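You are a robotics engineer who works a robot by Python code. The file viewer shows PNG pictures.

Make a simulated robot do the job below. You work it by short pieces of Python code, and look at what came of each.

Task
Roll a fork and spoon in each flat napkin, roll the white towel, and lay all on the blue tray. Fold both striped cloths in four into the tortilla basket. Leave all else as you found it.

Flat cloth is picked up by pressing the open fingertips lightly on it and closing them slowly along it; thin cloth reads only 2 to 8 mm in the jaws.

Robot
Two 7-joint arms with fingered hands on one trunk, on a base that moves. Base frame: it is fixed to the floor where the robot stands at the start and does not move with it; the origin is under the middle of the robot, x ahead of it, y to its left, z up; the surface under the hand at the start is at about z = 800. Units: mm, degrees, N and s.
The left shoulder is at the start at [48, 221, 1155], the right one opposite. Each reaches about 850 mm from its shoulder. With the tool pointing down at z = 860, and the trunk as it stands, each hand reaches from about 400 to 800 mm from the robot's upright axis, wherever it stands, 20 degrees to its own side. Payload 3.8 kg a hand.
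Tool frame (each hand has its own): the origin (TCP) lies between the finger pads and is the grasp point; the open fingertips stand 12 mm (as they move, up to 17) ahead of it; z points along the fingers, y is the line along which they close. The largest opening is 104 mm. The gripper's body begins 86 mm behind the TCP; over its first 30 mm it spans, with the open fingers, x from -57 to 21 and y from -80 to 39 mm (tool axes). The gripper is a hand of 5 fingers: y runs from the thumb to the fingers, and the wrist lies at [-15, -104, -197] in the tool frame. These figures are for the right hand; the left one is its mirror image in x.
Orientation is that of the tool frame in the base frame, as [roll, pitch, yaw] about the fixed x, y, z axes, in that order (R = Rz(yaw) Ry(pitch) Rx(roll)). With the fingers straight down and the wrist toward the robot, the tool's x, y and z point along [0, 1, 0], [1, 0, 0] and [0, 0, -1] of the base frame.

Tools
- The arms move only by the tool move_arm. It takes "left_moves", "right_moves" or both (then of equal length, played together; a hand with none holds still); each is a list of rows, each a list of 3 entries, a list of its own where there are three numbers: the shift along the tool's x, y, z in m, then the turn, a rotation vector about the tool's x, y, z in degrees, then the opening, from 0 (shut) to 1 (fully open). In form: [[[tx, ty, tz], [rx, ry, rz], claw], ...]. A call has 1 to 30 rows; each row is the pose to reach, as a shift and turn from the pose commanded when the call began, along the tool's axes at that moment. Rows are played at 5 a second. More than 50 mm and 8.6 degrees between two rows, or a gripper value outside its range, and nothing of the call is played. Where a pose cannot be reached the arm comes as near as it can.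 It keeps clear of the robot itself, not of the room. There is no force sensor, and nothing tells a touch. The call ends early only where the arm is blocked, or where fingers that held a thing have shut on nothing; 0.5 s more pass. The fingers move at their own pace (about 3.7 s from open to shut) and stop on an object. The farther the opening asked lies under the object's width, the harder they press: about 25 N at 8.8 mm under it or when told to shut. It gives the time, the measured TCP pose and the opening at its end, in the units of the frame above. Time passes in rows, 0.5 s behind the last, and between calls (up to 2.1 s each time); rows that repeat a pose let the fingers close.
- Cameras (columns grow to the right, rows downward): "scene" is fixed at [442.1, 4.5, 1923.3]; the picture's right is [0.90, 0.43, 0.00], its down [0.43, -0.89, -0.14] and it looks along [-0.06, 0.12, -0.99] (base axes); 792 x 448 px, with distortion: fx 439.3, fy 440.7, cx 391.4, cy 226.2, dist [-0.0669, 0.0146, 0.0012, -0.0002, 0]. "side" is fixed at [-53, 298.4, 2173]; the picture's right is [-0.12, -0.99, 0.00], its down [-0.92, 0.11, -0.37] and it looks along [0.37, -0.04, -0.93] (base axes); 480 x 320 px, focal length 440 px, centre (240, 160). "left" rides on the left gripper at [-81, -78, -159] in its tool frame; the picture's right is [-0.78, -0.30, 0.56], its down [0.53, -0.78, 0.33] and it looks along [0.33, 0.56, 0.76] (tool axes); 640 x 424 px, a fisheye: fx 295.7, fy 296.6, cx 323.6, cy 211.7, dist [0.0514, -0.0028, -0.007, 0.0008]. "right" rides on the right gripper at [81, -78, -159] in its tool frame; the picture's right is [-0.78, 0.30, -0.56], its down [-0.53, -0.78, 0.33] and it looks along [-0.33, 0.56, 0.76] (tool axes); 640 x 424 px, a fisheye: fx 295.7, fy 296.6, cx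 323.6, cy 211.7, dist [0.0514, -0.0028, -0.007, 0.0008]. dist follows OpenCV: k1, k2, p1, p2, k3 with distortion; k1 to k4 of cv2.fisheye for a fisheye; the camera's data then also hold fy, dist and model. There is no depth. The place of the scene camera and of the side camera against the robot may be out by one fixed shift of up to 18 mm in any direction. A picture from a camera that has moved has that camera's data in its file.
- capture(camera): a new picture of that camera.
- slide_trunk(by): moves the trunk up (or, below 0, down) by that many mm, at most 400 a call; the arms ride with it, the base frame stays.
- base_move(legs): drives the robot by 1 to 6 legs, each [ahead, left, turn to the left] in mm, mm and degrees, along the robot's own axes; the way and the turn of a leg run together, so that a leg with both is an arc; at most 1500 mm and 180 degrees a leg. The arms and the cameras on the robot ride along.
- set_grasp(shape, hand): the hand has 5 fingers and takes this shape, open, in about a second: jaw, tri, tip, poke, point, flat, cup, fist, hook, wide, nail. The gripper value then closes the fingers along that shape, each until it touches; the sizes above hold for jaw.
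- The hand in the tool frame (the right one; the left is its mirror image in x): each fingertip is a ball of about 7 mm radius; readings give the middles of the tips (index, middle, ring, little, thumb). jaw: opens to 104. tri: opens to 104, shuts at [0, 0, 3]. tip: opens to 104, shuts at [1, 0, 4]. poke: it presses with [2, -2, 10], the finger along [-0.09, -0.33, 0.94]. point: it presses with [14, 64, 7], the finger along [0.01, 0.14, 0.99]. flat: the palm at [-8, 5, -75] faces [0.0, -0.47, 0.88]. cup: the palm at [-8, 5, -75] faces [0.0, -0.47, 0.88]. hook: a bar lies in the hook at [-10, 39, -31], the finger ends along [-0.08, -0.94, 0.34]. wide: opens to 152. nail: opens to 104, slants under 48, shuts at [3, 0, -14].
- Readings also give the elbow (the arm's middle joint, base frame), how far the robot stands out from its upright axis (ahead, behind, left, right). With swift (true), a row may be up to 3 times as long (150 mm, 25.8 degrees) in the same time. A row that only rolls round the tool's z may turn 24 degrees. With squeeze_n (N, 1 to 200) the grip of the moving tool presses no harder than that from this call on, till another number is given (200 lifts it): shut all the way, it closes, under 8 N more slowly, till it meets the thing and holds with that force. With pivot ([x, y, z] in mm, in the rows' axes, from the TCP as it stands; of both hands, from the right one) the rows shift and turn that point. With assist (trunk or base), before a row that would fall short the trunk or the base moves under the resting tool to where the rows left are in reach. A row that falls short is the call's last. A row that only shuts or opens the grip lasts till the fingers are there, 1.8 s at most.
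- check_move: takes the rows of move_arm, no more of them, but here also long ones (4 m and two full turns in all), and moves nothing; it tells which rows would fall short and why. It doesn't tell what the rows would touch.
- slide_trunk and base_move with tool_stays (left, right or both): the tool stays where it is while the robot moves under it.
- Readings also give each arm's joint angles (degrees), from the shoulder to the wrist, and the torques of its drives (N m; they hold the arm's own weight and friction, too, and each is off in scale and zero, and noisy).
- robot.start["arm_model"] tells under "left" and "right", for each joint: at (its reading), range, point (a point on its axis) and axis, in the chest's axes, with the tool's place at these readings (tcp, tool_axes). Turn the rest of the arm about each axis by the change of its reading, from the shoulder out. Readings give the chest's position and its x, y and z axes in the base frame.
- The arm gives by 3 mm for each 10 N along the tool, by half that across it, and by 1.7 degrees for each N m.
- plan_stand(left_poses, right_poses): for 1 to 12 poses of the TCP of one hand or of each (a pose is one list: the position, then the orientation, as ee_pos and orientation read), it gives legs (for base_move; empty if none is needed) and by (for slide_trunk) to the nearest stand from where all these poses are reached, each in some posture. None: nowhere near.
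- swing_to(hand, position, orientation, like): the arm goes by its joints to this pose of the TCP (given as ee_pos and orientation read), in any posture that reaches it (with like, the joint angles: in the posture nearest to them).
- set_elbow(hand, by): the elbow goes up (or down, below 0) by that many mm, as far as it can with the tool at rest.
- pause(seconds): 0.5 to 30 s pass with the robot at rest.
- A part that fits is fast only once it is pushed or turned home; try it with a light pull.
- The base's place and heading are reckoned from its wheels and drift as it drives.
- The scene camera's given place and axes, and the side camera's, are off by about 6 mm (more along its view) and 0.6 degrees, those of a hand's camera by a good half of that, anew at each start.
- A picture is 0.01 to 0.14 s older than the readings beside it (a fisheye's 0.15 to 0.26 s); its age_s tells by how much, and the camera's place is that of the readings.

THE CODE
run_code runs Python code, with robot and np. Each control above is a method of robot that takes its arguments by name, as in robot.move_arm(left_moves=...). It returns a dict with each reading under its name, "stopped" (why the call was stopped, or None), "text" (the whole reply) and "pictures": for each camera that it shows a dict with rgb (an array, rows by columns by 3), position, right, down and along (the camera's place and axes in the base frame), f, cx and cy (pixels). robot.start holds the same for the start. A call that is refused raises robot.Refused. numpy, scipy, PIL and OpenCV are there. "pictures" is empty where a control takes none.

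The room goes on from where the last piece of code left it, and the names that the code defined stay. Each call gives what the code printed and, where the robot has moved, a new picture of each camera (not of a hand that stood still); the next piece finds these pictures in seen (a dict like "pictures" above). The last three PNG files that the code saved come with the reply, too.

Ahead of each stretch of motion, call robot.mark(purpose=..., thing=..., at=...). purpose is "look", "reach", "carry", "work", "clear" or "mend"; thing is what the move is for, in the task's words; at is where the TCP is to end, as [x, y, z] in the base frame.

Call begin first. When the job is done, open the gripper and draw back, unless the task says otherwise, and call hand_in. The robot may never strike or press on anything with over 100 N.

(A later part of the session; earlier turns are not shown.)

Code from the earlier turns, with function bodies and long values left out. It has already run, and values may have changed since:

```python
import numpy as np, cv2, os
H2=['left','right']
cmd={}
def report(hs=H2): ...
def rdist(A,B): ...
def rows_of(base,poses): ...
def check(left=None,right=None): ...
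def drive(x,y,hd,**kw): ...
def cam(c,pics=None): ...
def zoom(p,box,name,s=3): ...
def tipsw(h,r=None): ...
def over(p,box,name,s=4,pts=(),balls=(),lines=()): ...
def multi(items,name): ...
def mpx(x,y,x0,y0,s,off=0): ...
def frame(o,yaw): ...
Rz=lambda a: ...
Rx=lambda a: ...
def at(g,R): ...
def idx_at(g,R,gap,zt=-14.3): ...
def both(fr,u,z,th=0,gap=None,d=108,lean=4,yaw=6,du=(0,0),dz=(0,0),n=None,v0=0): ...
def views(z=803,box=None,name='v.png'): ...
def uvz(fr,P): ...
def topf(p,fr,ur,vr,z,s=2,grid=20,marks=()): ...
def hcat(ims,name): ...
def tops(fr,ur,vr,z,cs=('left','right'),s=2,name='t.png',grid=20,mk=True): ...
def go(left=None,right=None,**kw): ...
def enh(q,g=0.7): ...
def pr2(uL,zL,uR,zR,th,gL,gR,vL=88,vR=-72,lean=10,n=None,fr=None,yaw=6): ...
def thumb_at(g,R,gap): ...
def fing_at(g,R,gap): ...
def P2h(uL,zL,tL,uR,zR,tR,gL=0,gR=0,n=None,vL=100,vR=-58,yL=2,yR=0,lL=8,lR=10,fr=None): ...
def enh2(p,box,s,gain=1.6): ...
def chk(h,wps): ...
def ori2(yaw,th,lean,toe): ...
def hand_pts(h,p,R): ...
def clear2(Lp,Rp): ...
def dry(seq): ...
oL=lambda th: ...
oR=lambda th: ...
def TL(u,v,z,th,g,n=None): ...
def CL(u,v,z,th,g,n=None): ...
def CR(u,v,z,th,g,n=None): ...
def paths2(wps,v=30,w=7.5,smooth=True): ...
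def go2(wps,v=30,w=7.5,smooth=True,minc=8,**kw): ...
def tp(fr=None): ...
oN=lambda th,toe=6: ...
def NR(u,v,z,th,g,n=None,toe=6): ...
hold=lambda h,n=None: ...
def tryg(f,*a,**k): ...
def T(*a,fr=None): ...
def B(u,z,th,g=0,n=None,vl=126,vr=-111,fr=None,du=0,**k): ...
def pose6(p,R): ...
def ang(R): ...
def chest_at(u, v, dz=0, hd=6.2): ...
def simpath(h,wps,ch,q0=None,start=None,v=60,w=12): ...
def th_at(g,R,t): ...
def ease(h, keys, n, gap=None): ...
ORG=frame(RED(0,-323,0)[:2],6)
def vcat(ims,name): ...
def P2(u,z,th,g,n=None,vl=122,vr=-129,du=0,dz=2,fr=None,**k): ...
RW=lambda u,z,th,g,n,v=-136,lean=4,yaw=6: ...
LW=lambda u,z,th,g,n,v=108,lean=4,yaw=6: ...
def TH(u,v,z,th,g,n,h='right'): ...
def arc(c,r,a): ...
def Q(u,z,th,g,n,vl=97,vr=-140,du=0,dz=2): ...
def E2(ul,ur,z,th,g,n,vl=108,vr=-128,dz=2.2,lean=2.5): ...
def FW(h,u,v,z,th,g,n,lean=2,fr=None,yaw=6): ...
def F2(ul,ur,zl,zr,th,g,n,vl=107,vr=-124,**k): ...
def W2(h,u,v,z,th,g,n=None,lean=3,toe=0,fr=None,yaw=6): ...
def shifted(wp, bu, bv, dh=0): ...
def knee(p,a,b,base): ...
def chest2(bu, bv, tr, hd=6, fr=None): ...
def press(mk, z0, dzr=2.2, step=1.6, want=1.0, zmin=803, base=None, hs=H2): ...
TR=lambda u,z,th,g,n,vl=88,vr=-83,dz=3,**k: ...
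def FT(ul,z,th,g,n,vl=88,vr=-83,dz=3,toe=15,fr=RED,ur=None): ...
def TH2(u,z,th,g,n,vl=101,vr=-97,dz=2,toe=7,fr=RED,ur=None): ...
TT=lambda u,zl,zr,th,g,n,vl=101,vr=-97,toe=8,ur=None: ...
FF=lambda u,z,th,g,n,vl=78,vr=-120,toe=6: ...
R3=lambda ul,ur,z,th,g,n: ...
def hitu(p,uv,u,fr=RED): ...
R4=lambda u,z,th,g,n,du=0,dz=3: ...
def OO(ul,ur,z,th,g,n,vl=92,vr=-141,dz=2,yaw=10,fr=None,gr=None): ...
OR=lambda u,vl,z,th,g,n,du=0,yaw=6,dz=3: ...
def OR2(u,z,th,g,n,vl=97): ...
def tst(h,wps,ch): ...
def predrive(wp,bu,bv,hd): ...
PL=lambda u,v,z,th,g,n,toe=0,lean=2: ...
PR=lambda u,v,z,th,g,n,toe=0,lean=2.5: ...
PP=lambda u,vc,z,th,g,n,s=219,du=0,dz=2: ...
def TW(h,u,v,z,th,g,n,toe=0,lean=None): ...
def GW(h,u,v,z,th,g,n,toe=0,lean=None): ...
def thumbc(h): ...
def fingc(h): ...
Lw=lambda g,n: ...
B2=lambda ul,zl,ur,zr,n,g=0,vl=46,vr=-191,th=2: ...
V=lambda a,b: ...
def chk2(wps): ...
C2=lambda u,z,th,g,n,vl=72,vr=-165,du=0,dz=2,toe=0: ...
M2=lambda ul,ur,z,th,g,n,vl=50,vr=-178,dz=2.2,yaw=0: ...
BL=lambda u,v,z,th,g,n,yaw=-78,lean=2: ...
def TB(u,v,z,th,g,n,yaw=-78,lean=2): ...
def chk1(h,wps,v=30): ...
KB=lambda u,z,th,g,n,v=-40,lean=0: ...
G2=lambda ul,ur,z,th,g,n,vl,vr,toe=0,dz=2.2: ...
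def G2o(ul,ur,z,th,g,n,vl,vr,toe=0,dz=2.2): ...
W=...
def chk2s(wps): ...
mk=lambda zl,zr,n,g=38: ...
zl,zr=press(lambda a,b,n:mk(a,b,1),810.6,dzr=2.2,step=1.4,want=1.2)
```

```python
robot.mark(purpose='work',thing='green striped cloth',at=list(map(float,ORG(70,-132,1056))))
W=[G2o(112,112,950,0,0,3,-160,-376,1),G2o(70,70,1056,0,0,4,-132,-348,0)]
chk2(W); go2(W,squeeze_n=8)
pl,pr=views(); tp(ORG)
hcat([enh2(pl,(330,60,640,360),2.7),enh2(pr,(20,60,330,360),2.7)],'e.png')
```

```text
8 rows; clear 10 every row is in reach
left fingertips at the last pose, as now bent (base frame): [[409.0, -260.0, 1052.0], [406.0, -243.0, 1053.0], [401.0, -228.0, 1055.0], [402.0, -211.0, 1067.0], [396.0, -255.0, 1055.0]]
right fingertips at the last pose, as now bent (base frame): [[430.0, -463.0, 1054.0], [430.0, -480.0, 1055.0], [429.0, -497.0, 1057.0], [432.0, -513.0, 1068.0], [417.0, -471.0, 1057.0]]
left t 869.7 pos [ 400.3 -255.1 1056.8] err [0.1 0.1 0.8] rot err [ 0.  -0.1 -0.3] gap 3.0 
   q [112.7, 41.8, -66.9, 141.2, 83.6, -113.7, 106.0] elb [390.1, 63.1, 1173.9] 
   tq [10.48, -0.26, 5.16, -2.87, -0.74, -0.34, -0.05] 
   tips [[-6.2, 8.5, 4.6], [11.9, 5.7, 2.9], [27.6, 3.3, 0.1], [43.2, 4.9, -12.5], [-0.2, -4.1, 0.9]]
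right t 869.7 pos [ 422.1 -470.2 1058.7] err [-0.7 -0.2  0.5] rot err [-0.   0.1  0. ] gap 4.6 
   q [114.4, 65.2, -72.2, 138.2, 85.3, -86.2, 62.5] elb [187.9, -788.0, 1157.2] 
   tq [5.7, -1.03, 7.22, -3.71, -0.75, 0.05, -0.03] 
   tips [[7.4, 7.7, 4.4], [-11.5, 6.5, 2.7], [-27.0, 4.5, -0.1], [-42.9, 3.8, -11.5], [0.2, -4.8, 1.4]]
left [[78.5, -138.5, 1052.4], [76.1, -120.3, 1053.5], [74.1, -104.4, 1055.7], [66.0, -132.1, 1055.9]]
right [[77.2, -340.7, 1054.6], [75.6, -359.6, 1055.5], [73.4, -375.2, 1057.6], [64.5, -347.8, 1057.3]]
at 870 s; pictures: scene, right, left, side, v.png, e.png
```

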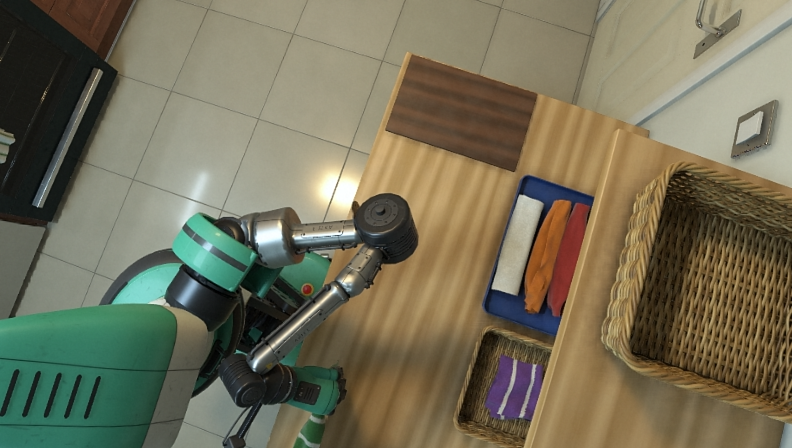

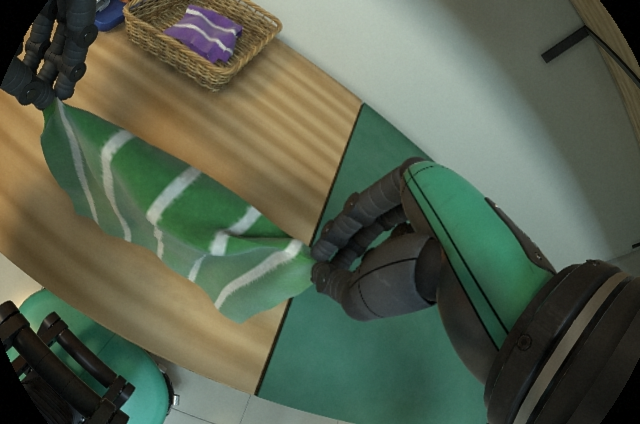

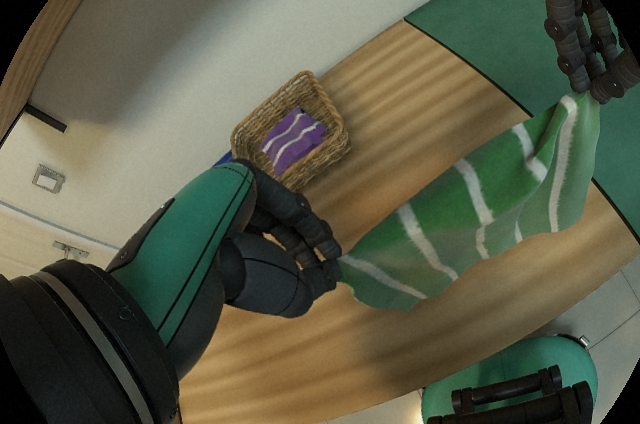

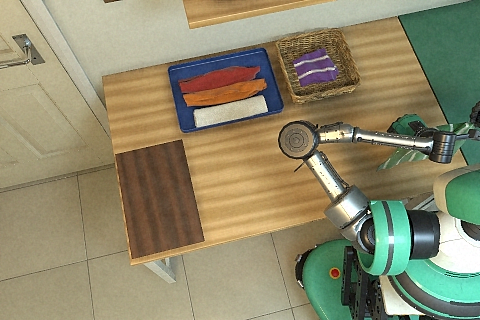

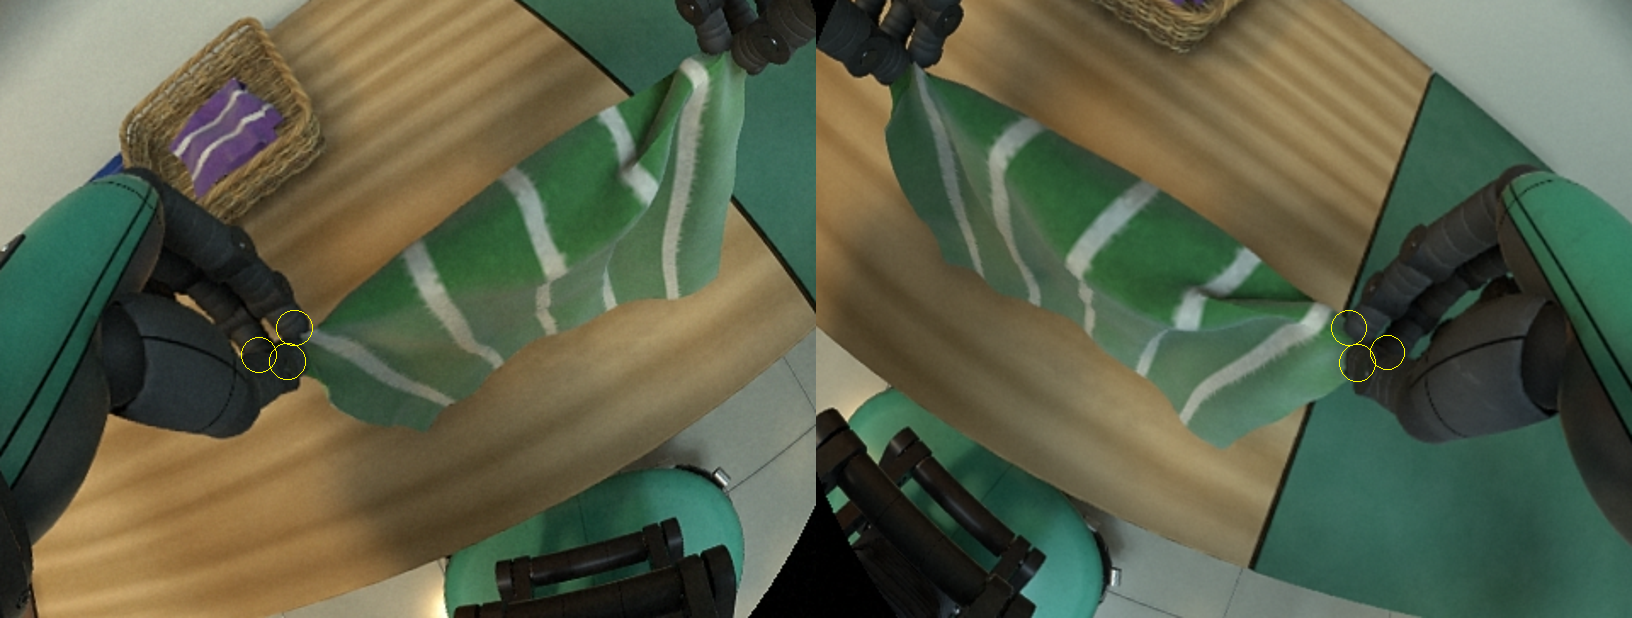

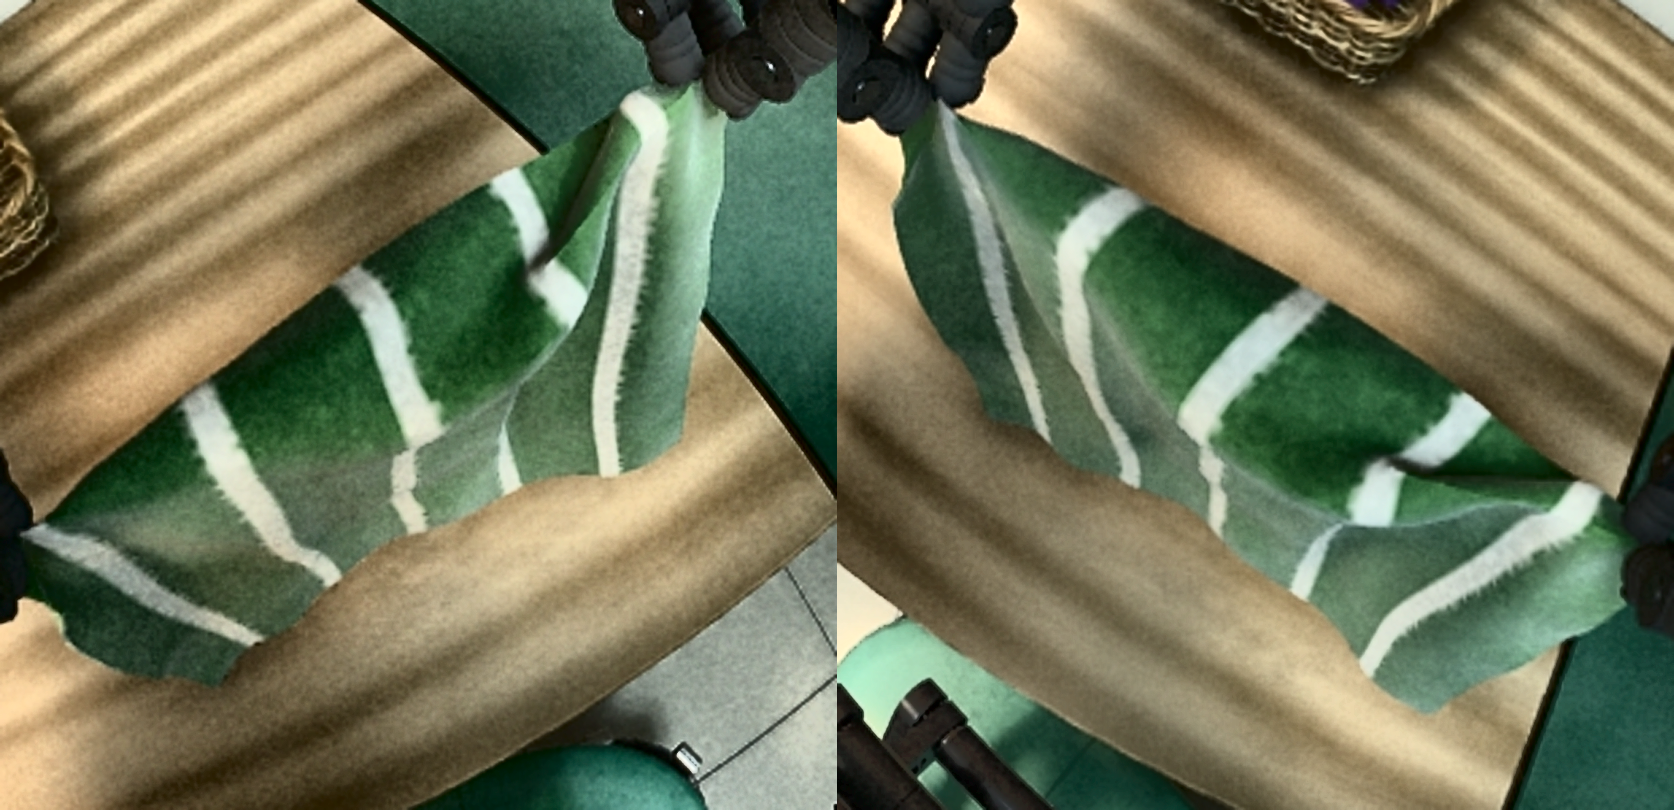

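```python
robot.mark(purpose='work',thing='green striped cloth',at=list(map(float,ORG(296,-134,822))))
W=[G2o(76,76,1036,0,0,2,-132,-348),G2o(92,92,1016,0,0,1,-132,-348),G2o(262,262,848,6,0,10,-134,-349),G2o(296,296,822,6,0,3,-134,-349)]
chk2(W); go2(W,squeeze_n=8)
pl,pr=views(); tp(ORG)
ps=cam('side')
hcat([topf(pl,ORG,(30,360),(-400,-80),802,1.8,20),topf(pr,ORG,(30,360),(-400,-80),802,1.8,20),topf(ps,ORG,(30,360),(-400,-80),802,1.8,20)],'t.png')
```

```text
16 rows; clear 9 every row is in reach
left fingertips at the last pose, as now bent (base frame): [[635.0, -239.0, 819.0], [629.0, -222.0, 819.0], [626.0, -206.0, 821.0], [625.0, -190.0, 833.0], [621.0, -234.0, 821.0]]
right fingertips at the last pose, as now bent (base frame): [[655.0, -441.0, 821.0], [655.0, -458.0, 821.0], [654.0, -474.0, 823.0], [655.0, -491.0, 835.0], [642.0, -448.0, 823.0]]
left t 873.5 pos [ 625.1 -233.8  822. ] err [-0.  -0.2  0. ] rot err [-0.   0.2  0. ] gap 3.0 
   q [97.1, 45.2, -103.8, 111.2, 37.2, -71.3, 93.8] elb [389.1, 75.8, 1092.2] 
   tq [14.72, 0.29, 7.45, 0.43, -0.72, -0.07, 0.02] 
   tips [[-6.2, 8.5, 4.6], [11.9, 5.7, 2.9], [27.6, 3.3, 0.1], [43.2, 4.9, -12.5], [-0.2, -4.1, 0.9]]
right t 873.5 pos [ 647.3 -446.9  824. ] err [-0.3  0.5 -0.2] rot err [-0.2 -0.   0.2] gap 4.6 
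   q [89.5, 39.6, -93.0, 96.7, 44.9, -52.4, 60.5] elb [296.9, -711.9, 1064.1] 
   tq [11.29, 0.99, 10.54, -0.33, -0.72, 0.04, 0.01] 
   tips [[7.4, 7.7, 4.4], [-11.5, 6.5, 2.7], [-27.0, 4.5, -0.1], [-42.9, 3.8, -11.5], [0.2, -4.8, 1.4]]
left [[304.7, -140.7, 818.5], [302.1, -122.6, 819.3], [299.8, -106.7, 821.3], [291.9, -134.4, 820.7]]
right [[303.9, -341.0, 820.7], [302.4, -360.0, 821.5], [300.0, -375.5, 823.5], [291.1, -348.2, 822.1]]
at 874 s; pictures: scene, right, left, side, v.png, t.png
```

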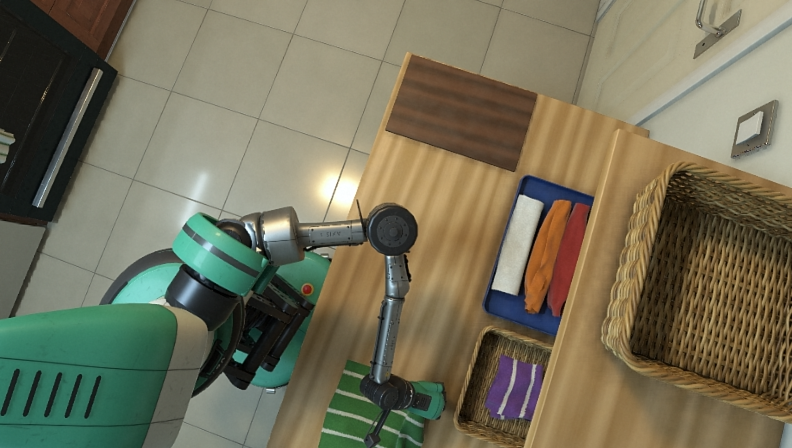

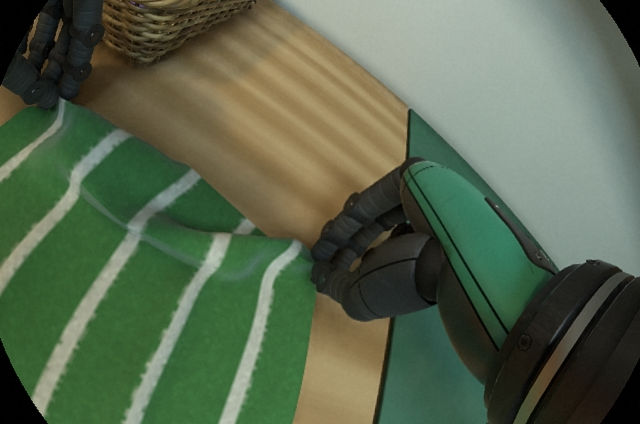

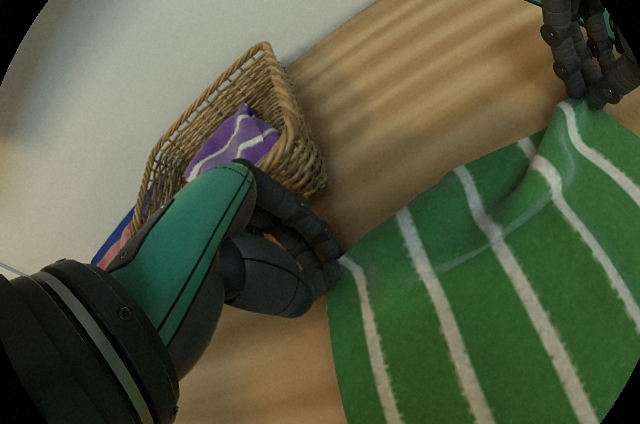

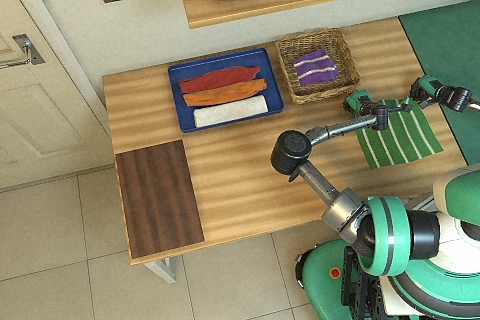

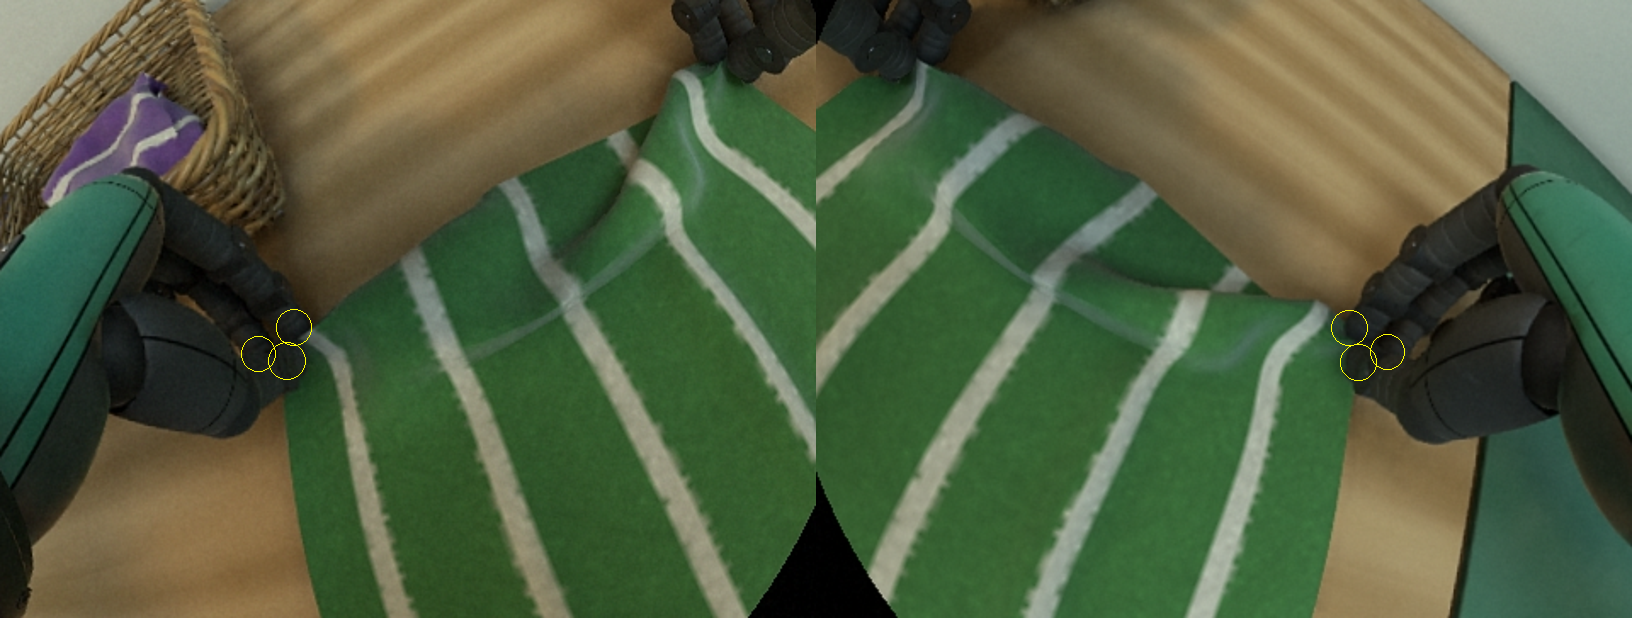

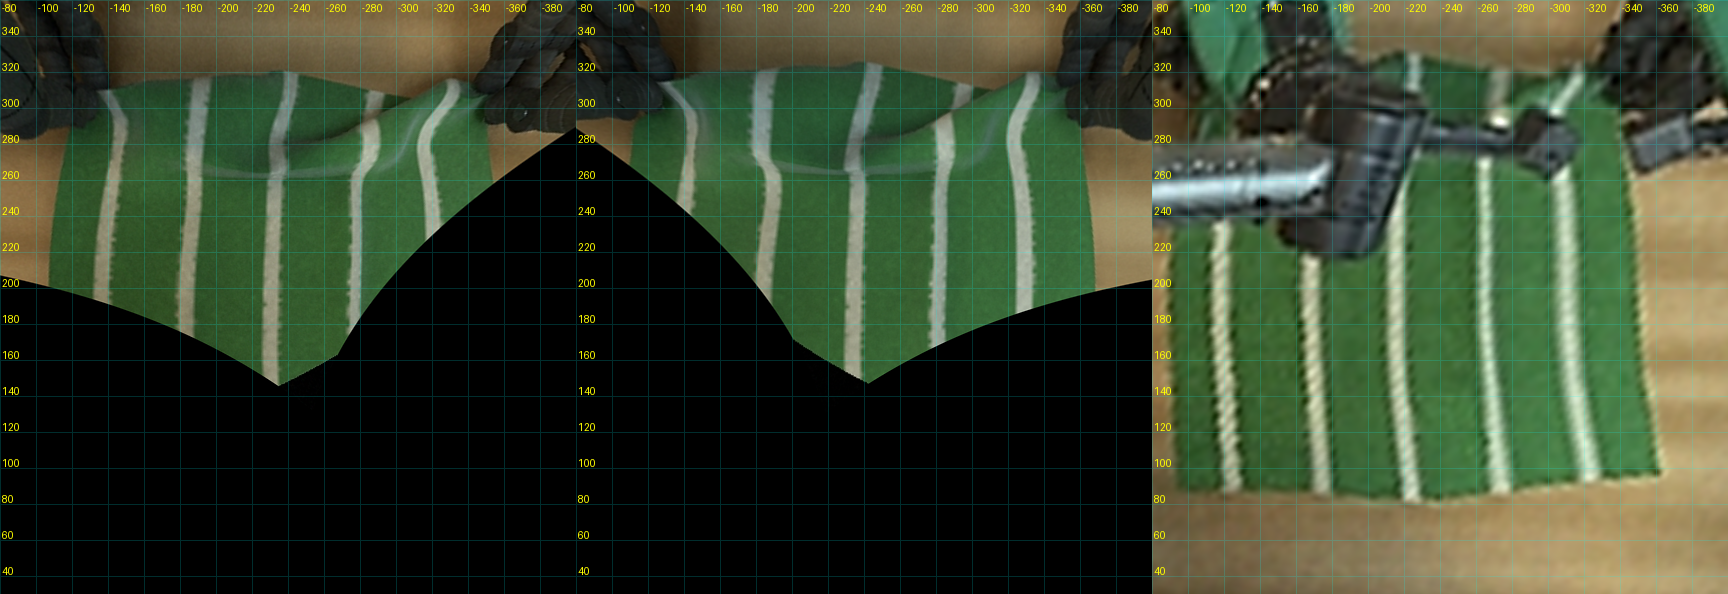

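```python
robot.mark(purpose='reach',thing='green striped cloth',at=list(map(float,ORG(210,-122,832))))
W=[G2o(296,298,813,1,0,2,-134,-350),G2o(296,298,809.8,0.5,0,1,-134,-350),G2o(303,312,809.8,0.5,40,8,-132,-352),G2o(303,312,814,0.5,40,1,-132,-352),G2o(285,292,838,1,42,2,-130,-352),G2o(208,214,832,1.3,45,4,-122,-352)]
chk2(W); go2(W,squeeze_n=4)
pl,pr=views(); tp(ORG)
ps=cam('side')
hcat([topf(pl,ORG,(50,380),(-400,-80),802,2.4,20,uvz(ORG,tipsw('left')[[0,1,2,4]])),topf(pr,ORG,(50,380),(-400,-80),802,2.4,20,uvz(ORG,tipsw('right')[[0,1,2,4]]))],'t.png')
topf(ps,ORG,(50,380),(-400,-60),802,2.4,20).save('s2.png')
```

```text
18 rows; clear 9 every row is in reach
left fingertips at the last pose, as now bent (base frame): [[546.0, -236.0, 829.0], [540.0, -219.0, 829.0], [537.0, -204.0, 831.0], [537.0, -187.0, 843.0], [532.0, -231.0, 831.0]]
right fingertips at the last pose, as now bent (base frame): [[574.0, -452.0, 831.0], [574.0, -469.0, 831.0], [572.0, -486.0, 833.0], [575.0, -502.0, 844.0], [561.0, -460.0, 833.0]]
left t 878.0 pos [ 536.1 -230.7  832.3] err [-0.3  0.1  0.3] rot err [-0.2  0.3  0.1] gap 44.5 
   q [97.7, 51.0, -103.0, 127.7, 40.4, -80.1, 98.7] elb [372.0, 99.9, 1095.0] 
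   tq [13.17, 0.18, 7.12, 0.27, -0.71, -0.23, -0.06] 
   tips [[-5.7, 28.7, 4.3], [11.4, 29.9, 3.9], [27.4, 29.5, -0.1], [41.8, 32.4, -12.4], [-0.2, -29.4, 2.9]]
right t 878.0 pos [ 566.3 -458.9  833.6] err [-0.1  0.  -0.6] rot err [-0.1 -0.1 -0.1] gap 44.8 
   q [90.5, 50.1, -93.0, 114.2, 46.9, -60.0, 63.9] elb [259.1, -749.0, 1073.9] 
   tq [10.28, 0.17, 10.57, -0.69, -0.62, 0.0, -0.03] 
   tips [[5.9, 30.2, 4.9], [-11.6, 29.9, 4.6], [-27.9, 30.1, -0.2], [-42.6, 31.2, -12.7], [0.3, -30.1, 3.4]]
left [[236.4, -128.1, 828.7], [237.9, -111.1, 828.5], [237.7, -94.9, 831.9], [178.4, -121.7, 828.9]]
right [[244.3, -346.4, 829.7], [243.7, -363.9, 829.2], [243.5, -380.4, 833.4], [183.9, -351.0, 829.5]]
at 878 s; pictures: scene, right, left, side, v.png, t.png, s2.png
```

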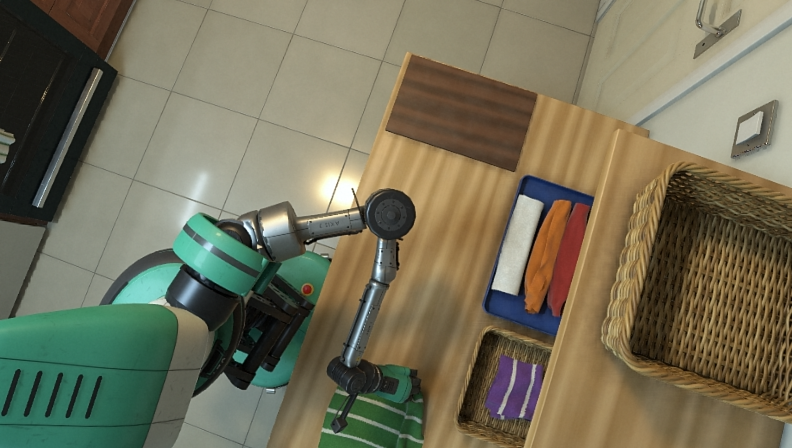

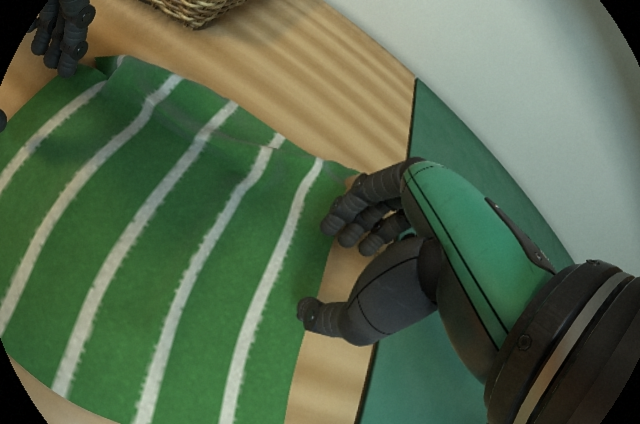

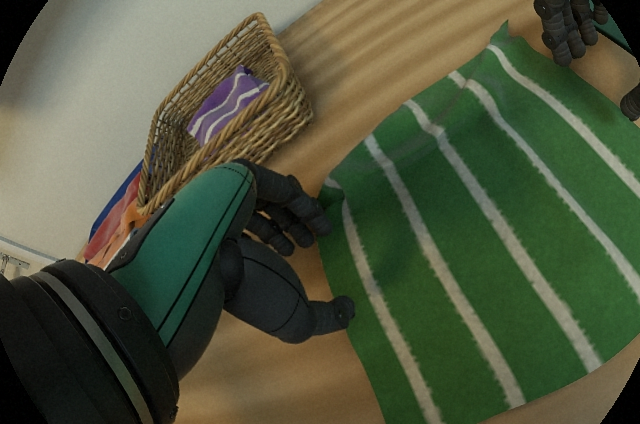

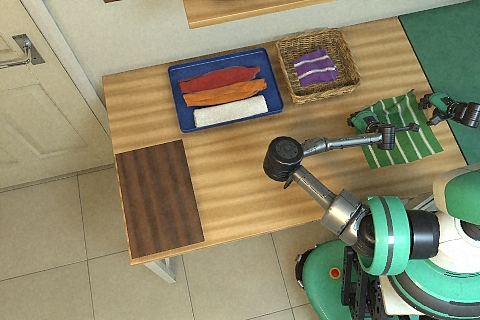

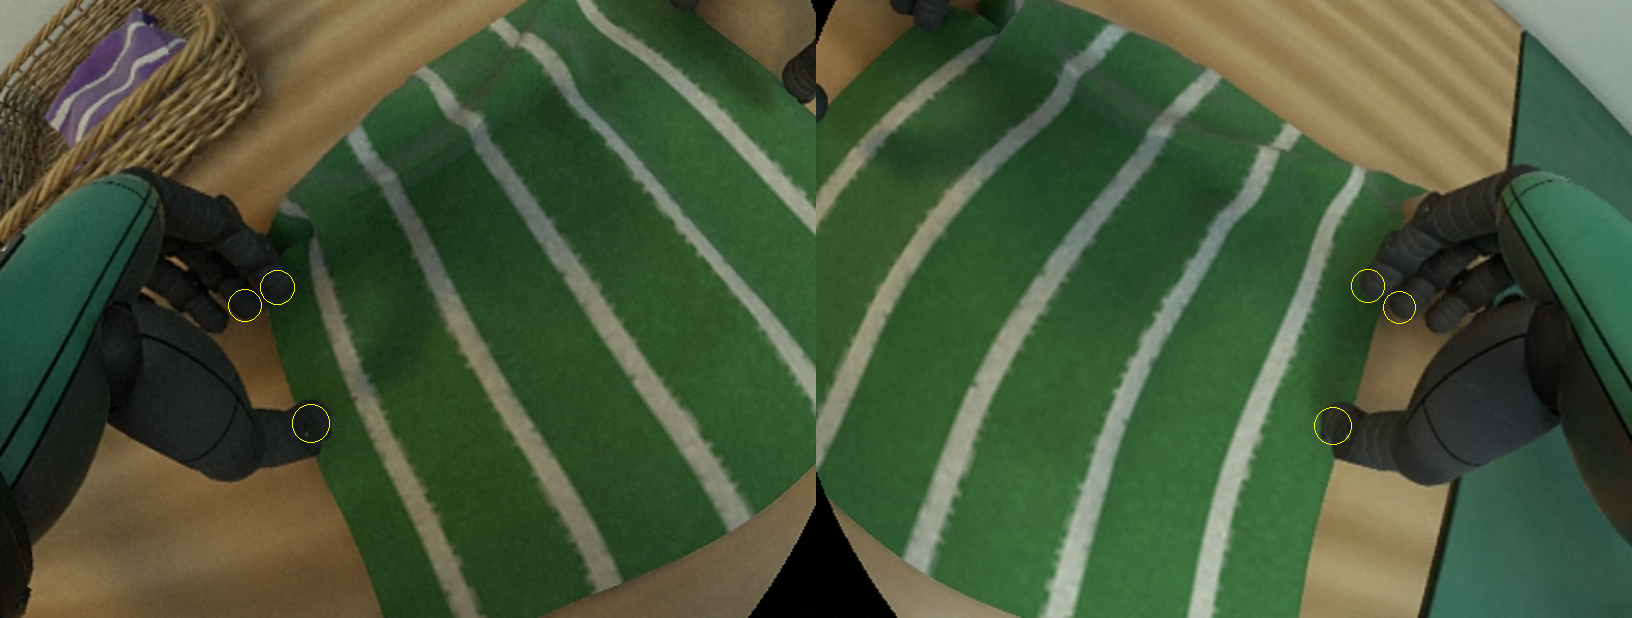

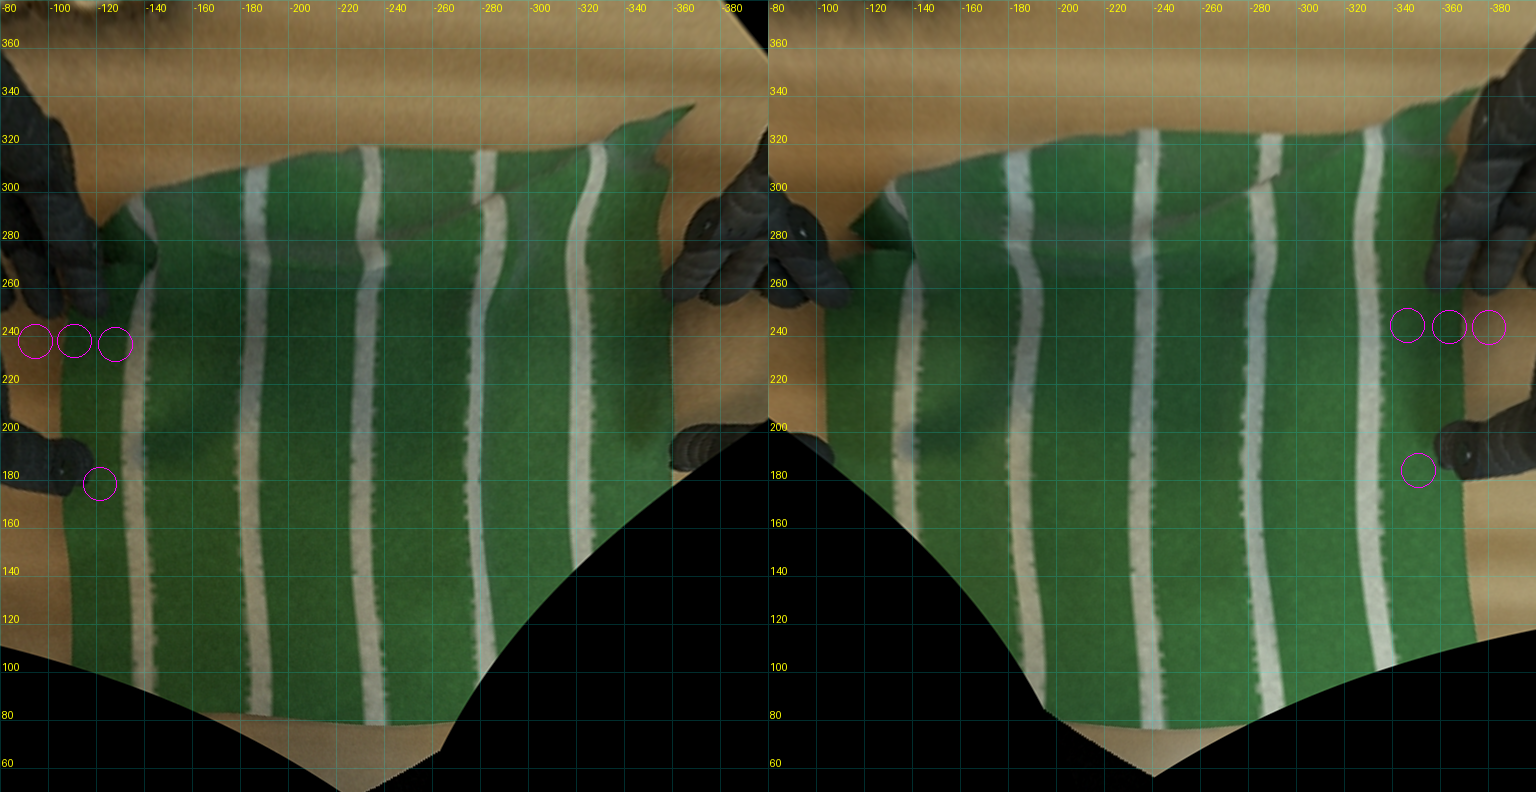

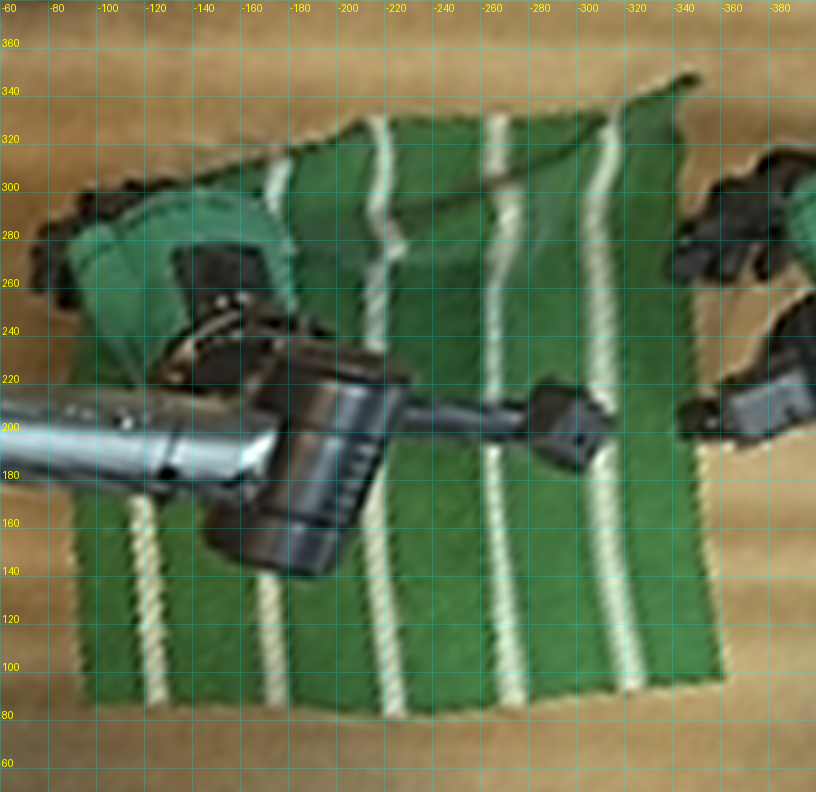

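```python
robot.mark(purpose='work',thing='green striped cloth',at=list(map(float,ORG(209,-122,809.5))))
mk=lambda zl,zr,n,g=45:[W2('left',209,-122,zl,1.2,g,n,lean=2,yaw=6.5),W2('right',216,-352,zr,1.2,g,n,lean=2.5,yaw=6.5)]
go2([mk(814,816,2),mk(809.4,811.4,2),mk(809.4,811.4,8,0)],squeeze_n=4,quiet=True); report()
robot.mark(purpose='work',thing='green striped cloth',at=list(map(float,ORG(300,-121,960))))
go2([mk(809.4,811.4,3,0),mk(813.4,815.4,1,0),G2o(218,223,885,3,0,4,-121.5,-352.5),G2o(298,298,962,10,0,6,-121,-353)],squeeze_n=8)
pl,pr=views(); tp(ORG)
```

```text
left t 881.1 pos [ 537.  -230.7  810.3] err [-0.4  0.   0.9] rot err [-0.2  0.2 -0.2] gap 23.9 
   q [96.7, 49.5, -105.7, 126.0, 37.9, -79.1, 101.6] elb [375.9, 94.0, 1088.0] 
   tq [11.98, 0.85, 6.43, 0.71, -0.57, -0.21, -0.03] 
   tips [[-6.0, 18.2, 3.8], [10.8, 18.6, 3.0], [26.7, 16.0, 0.0], [42.4, 16.8, -12.1], [-0.9, -15.1, 1.2]]
right t 881.1 pos [ 568.  -459.2  812. ] err [-0.4 -0.5  0.6] rot err [-0.1 -0.1  0.1] gap 23.6 
   q [89.9, 49.7, -95.6, 112.4, 45.4, -56.4, 63.3] elb [259.9, -747.3, 1069.0] 
   tq [9.36, 0.92, 9.57, -0.49, -0.59, -0.02, 0.0] 
   tips [[5.5, 18.0, 4.0], [-10.4, 19.9, 3.8], [-27.1, 14.6, -0.1], [-43.0, 17.6, -11.8], [1.0, -15.9, 2.3]]
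t: 883.0
left_ee_pos: [541.7, -229.4, 867.9]
left_orientation: [177.6, 2.2, 95.3]
left_finger_gap: 11.0
left_shape: jaw
left_fingertips: [[-5.6, 10.3, 2.3], [11.5, 11.5, 3.4], [26.6, 8.3, 0.1], [42.2, 9.5, -12.2], [-0.8, -5.1, 0.0]]
left_joint angles: [101.2, 51.9, -100.3, 129.0, 44.4, -82.5, 96.7]
left_joint torques: [12.56, 0.05, 7.22, -0.35, -0.75, -0.17, -0.05]
left_elbow: [371.0, 103.1, 1108.0]
right_ee_pos: [572.4, -459.0, 869.5]
right_orientation: [177.5, -2.5, 95.6]
right_finger_gap: 0.0
right_shape: jaw
right_fingertips: [[5.8, 7.4, 3.5], [-11.0, 6.4, 4.4], [-27.0, 2.6, 0.3], [-43.8, 5.3, -12.0], [1.4, -6.6, 3.8]]
right_joint angles: [94.1, 50.8, -91.2, 115.0, 51.1, -61.6, 61.7]
right_joint torques: [9.55, -0.11, 10.58, -0.97, -0.67, -0.01, 0.01]
right_elbow: [259.0, -750.9, 1086.9]
left joints allow a turn about the tool's z of: [250.0, -90.0]
right joints allow a turn about the tool's z of: [130.0, -200.0]
trunk travel left (down, up): [-192.0, 265.0]
robot x, y, heading: [49.3, -287.1, -7.5]
stands out: [590.0, 370.0, 500.0, 490.0]
chest position: [72.5, -293.3, 1117.4]
chest axes: [[0.9744, -0.1311, -0.1826], [0.1334, 0.9911, 0.0001], [0.181, -0.0244, 0.9832]]
stopped in row 8 (right hand): the held thing left the tool; the commanded pose is now the measured one
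STOPPED stopped in row 8 (right hand): the held thing left the tool; the commanded pose is now the measured one
left t 883.0 pos [ 541.7 -229.4  867.9] err [-84.1  -9.  -94.1] rot err [-0.9  7.6  0.4] gap 11.0 
   q [101.2, 51.9, -100.3, 129.0, 44.4, -82.5, 96.7] elb [371.0, 103.1, 1108.0] 
   tq [12.56, 0.05, 7.22, -0.35, -0.75, -0.17, -0.05] 
   tips [[-5.6, 10.3, 2.3], [11.5, 11.5, 3.4], [26.6, 8.3, 0.1], [42.2, 9.5, -12.2], [-0.8, -5.1, 0.0]]
right t 883.0 pos [ 572.4 -459.   869.5] err [-77.6  -7.9 -94.7] rot err [-0.7  7.5  0.5] gap 0.0 
   q [94.1, 50.8, -91.2, 115.0, 51.1, -61.6, 61.7] elb [259.0, -750.9, 1086.9] 
   tq [9.55, -0.11, 10.58, -0.97, -0.67, -0.01, 0.01] 
   tips [[5.8, 7.4, 3.5], [-11.0, 6.4, 4.4], [-27.0, 2.6, 0.3], [-43.8, 5.3, -12.0], [1.4, -6.6, 3.8]]
Traceback (most recent call last):
  File "code110", line 12, in go2
    return go(A,B,**kw)
  File "code39", line 10, in go
    return _go1(E.get('left'),E.get('right'),**kw)
  File "code11", line 10, in go
    r=_go(left,right,quiet=quiet,**kw)
  File "code7", line 61, in go
    print(r['text']); report(list(D)); sync(list(D)); raise RuntimeError('stopped: '+str(r['stopped']))
                                                      ^^^^^^^^^^^^^^^^^^^^^^^^^^^^^^^^^^^^^^^^^^^^^^^^^
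RuntimeError: stopped: stopped in row 8 (right hand): the held thing left the tool; the commanded pose is now the measured one
at 883 s; pictures: scene, right, left, side
```

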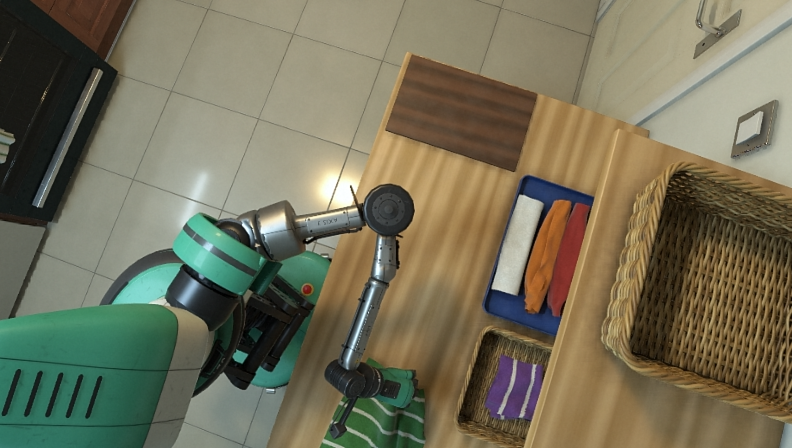

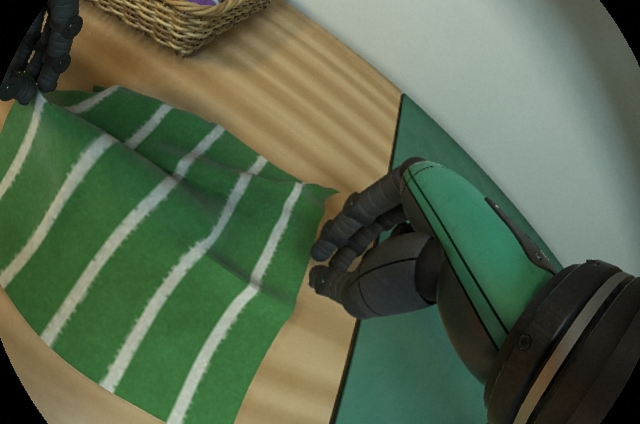

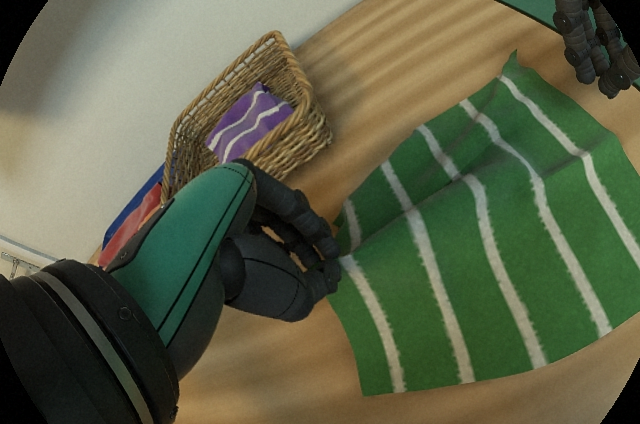

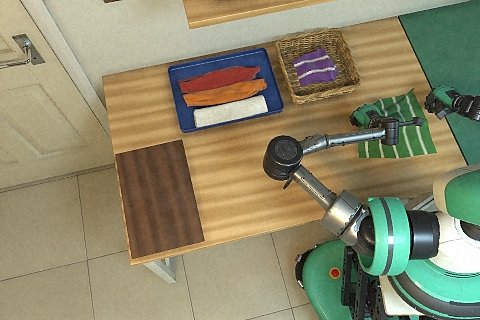

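```python
print({h:(uvz(ORG,cmd[h][0]).round(1),cmd[h][2]) for h in H2})
pl,pr=views(); tp(ORG); ps=cam('side')
hcat([topf(pr,ORG,(60,380),(-400,-100),802,2.6,20,uvz(ORG,tipsw('right')[[0,1,2,4]])),topf(ps,ORG,(60,380),(-385,-85),802,2.6,20)],'t.png')
```

```text
{'left': (array([ 213.4, -121.1,  867.9]), np.float64(0.0)), 'right': (array([ 220. , -352.7,  869.5]), np.float64(0.0))}
left [[223.8, -126.9, 866.2], [225.2, -109.9, 864.5], [222.1, -94.7, 867.1], [208.3, -121.9, 867.7]]
right [[227.6, -346.8, 866.6], [226.5, -363.6, 864.9], [222.4, -379.7, 868.1], [213.6, -351.1, 865.5]]
at 883 s; pictures: v.png, t.png
```

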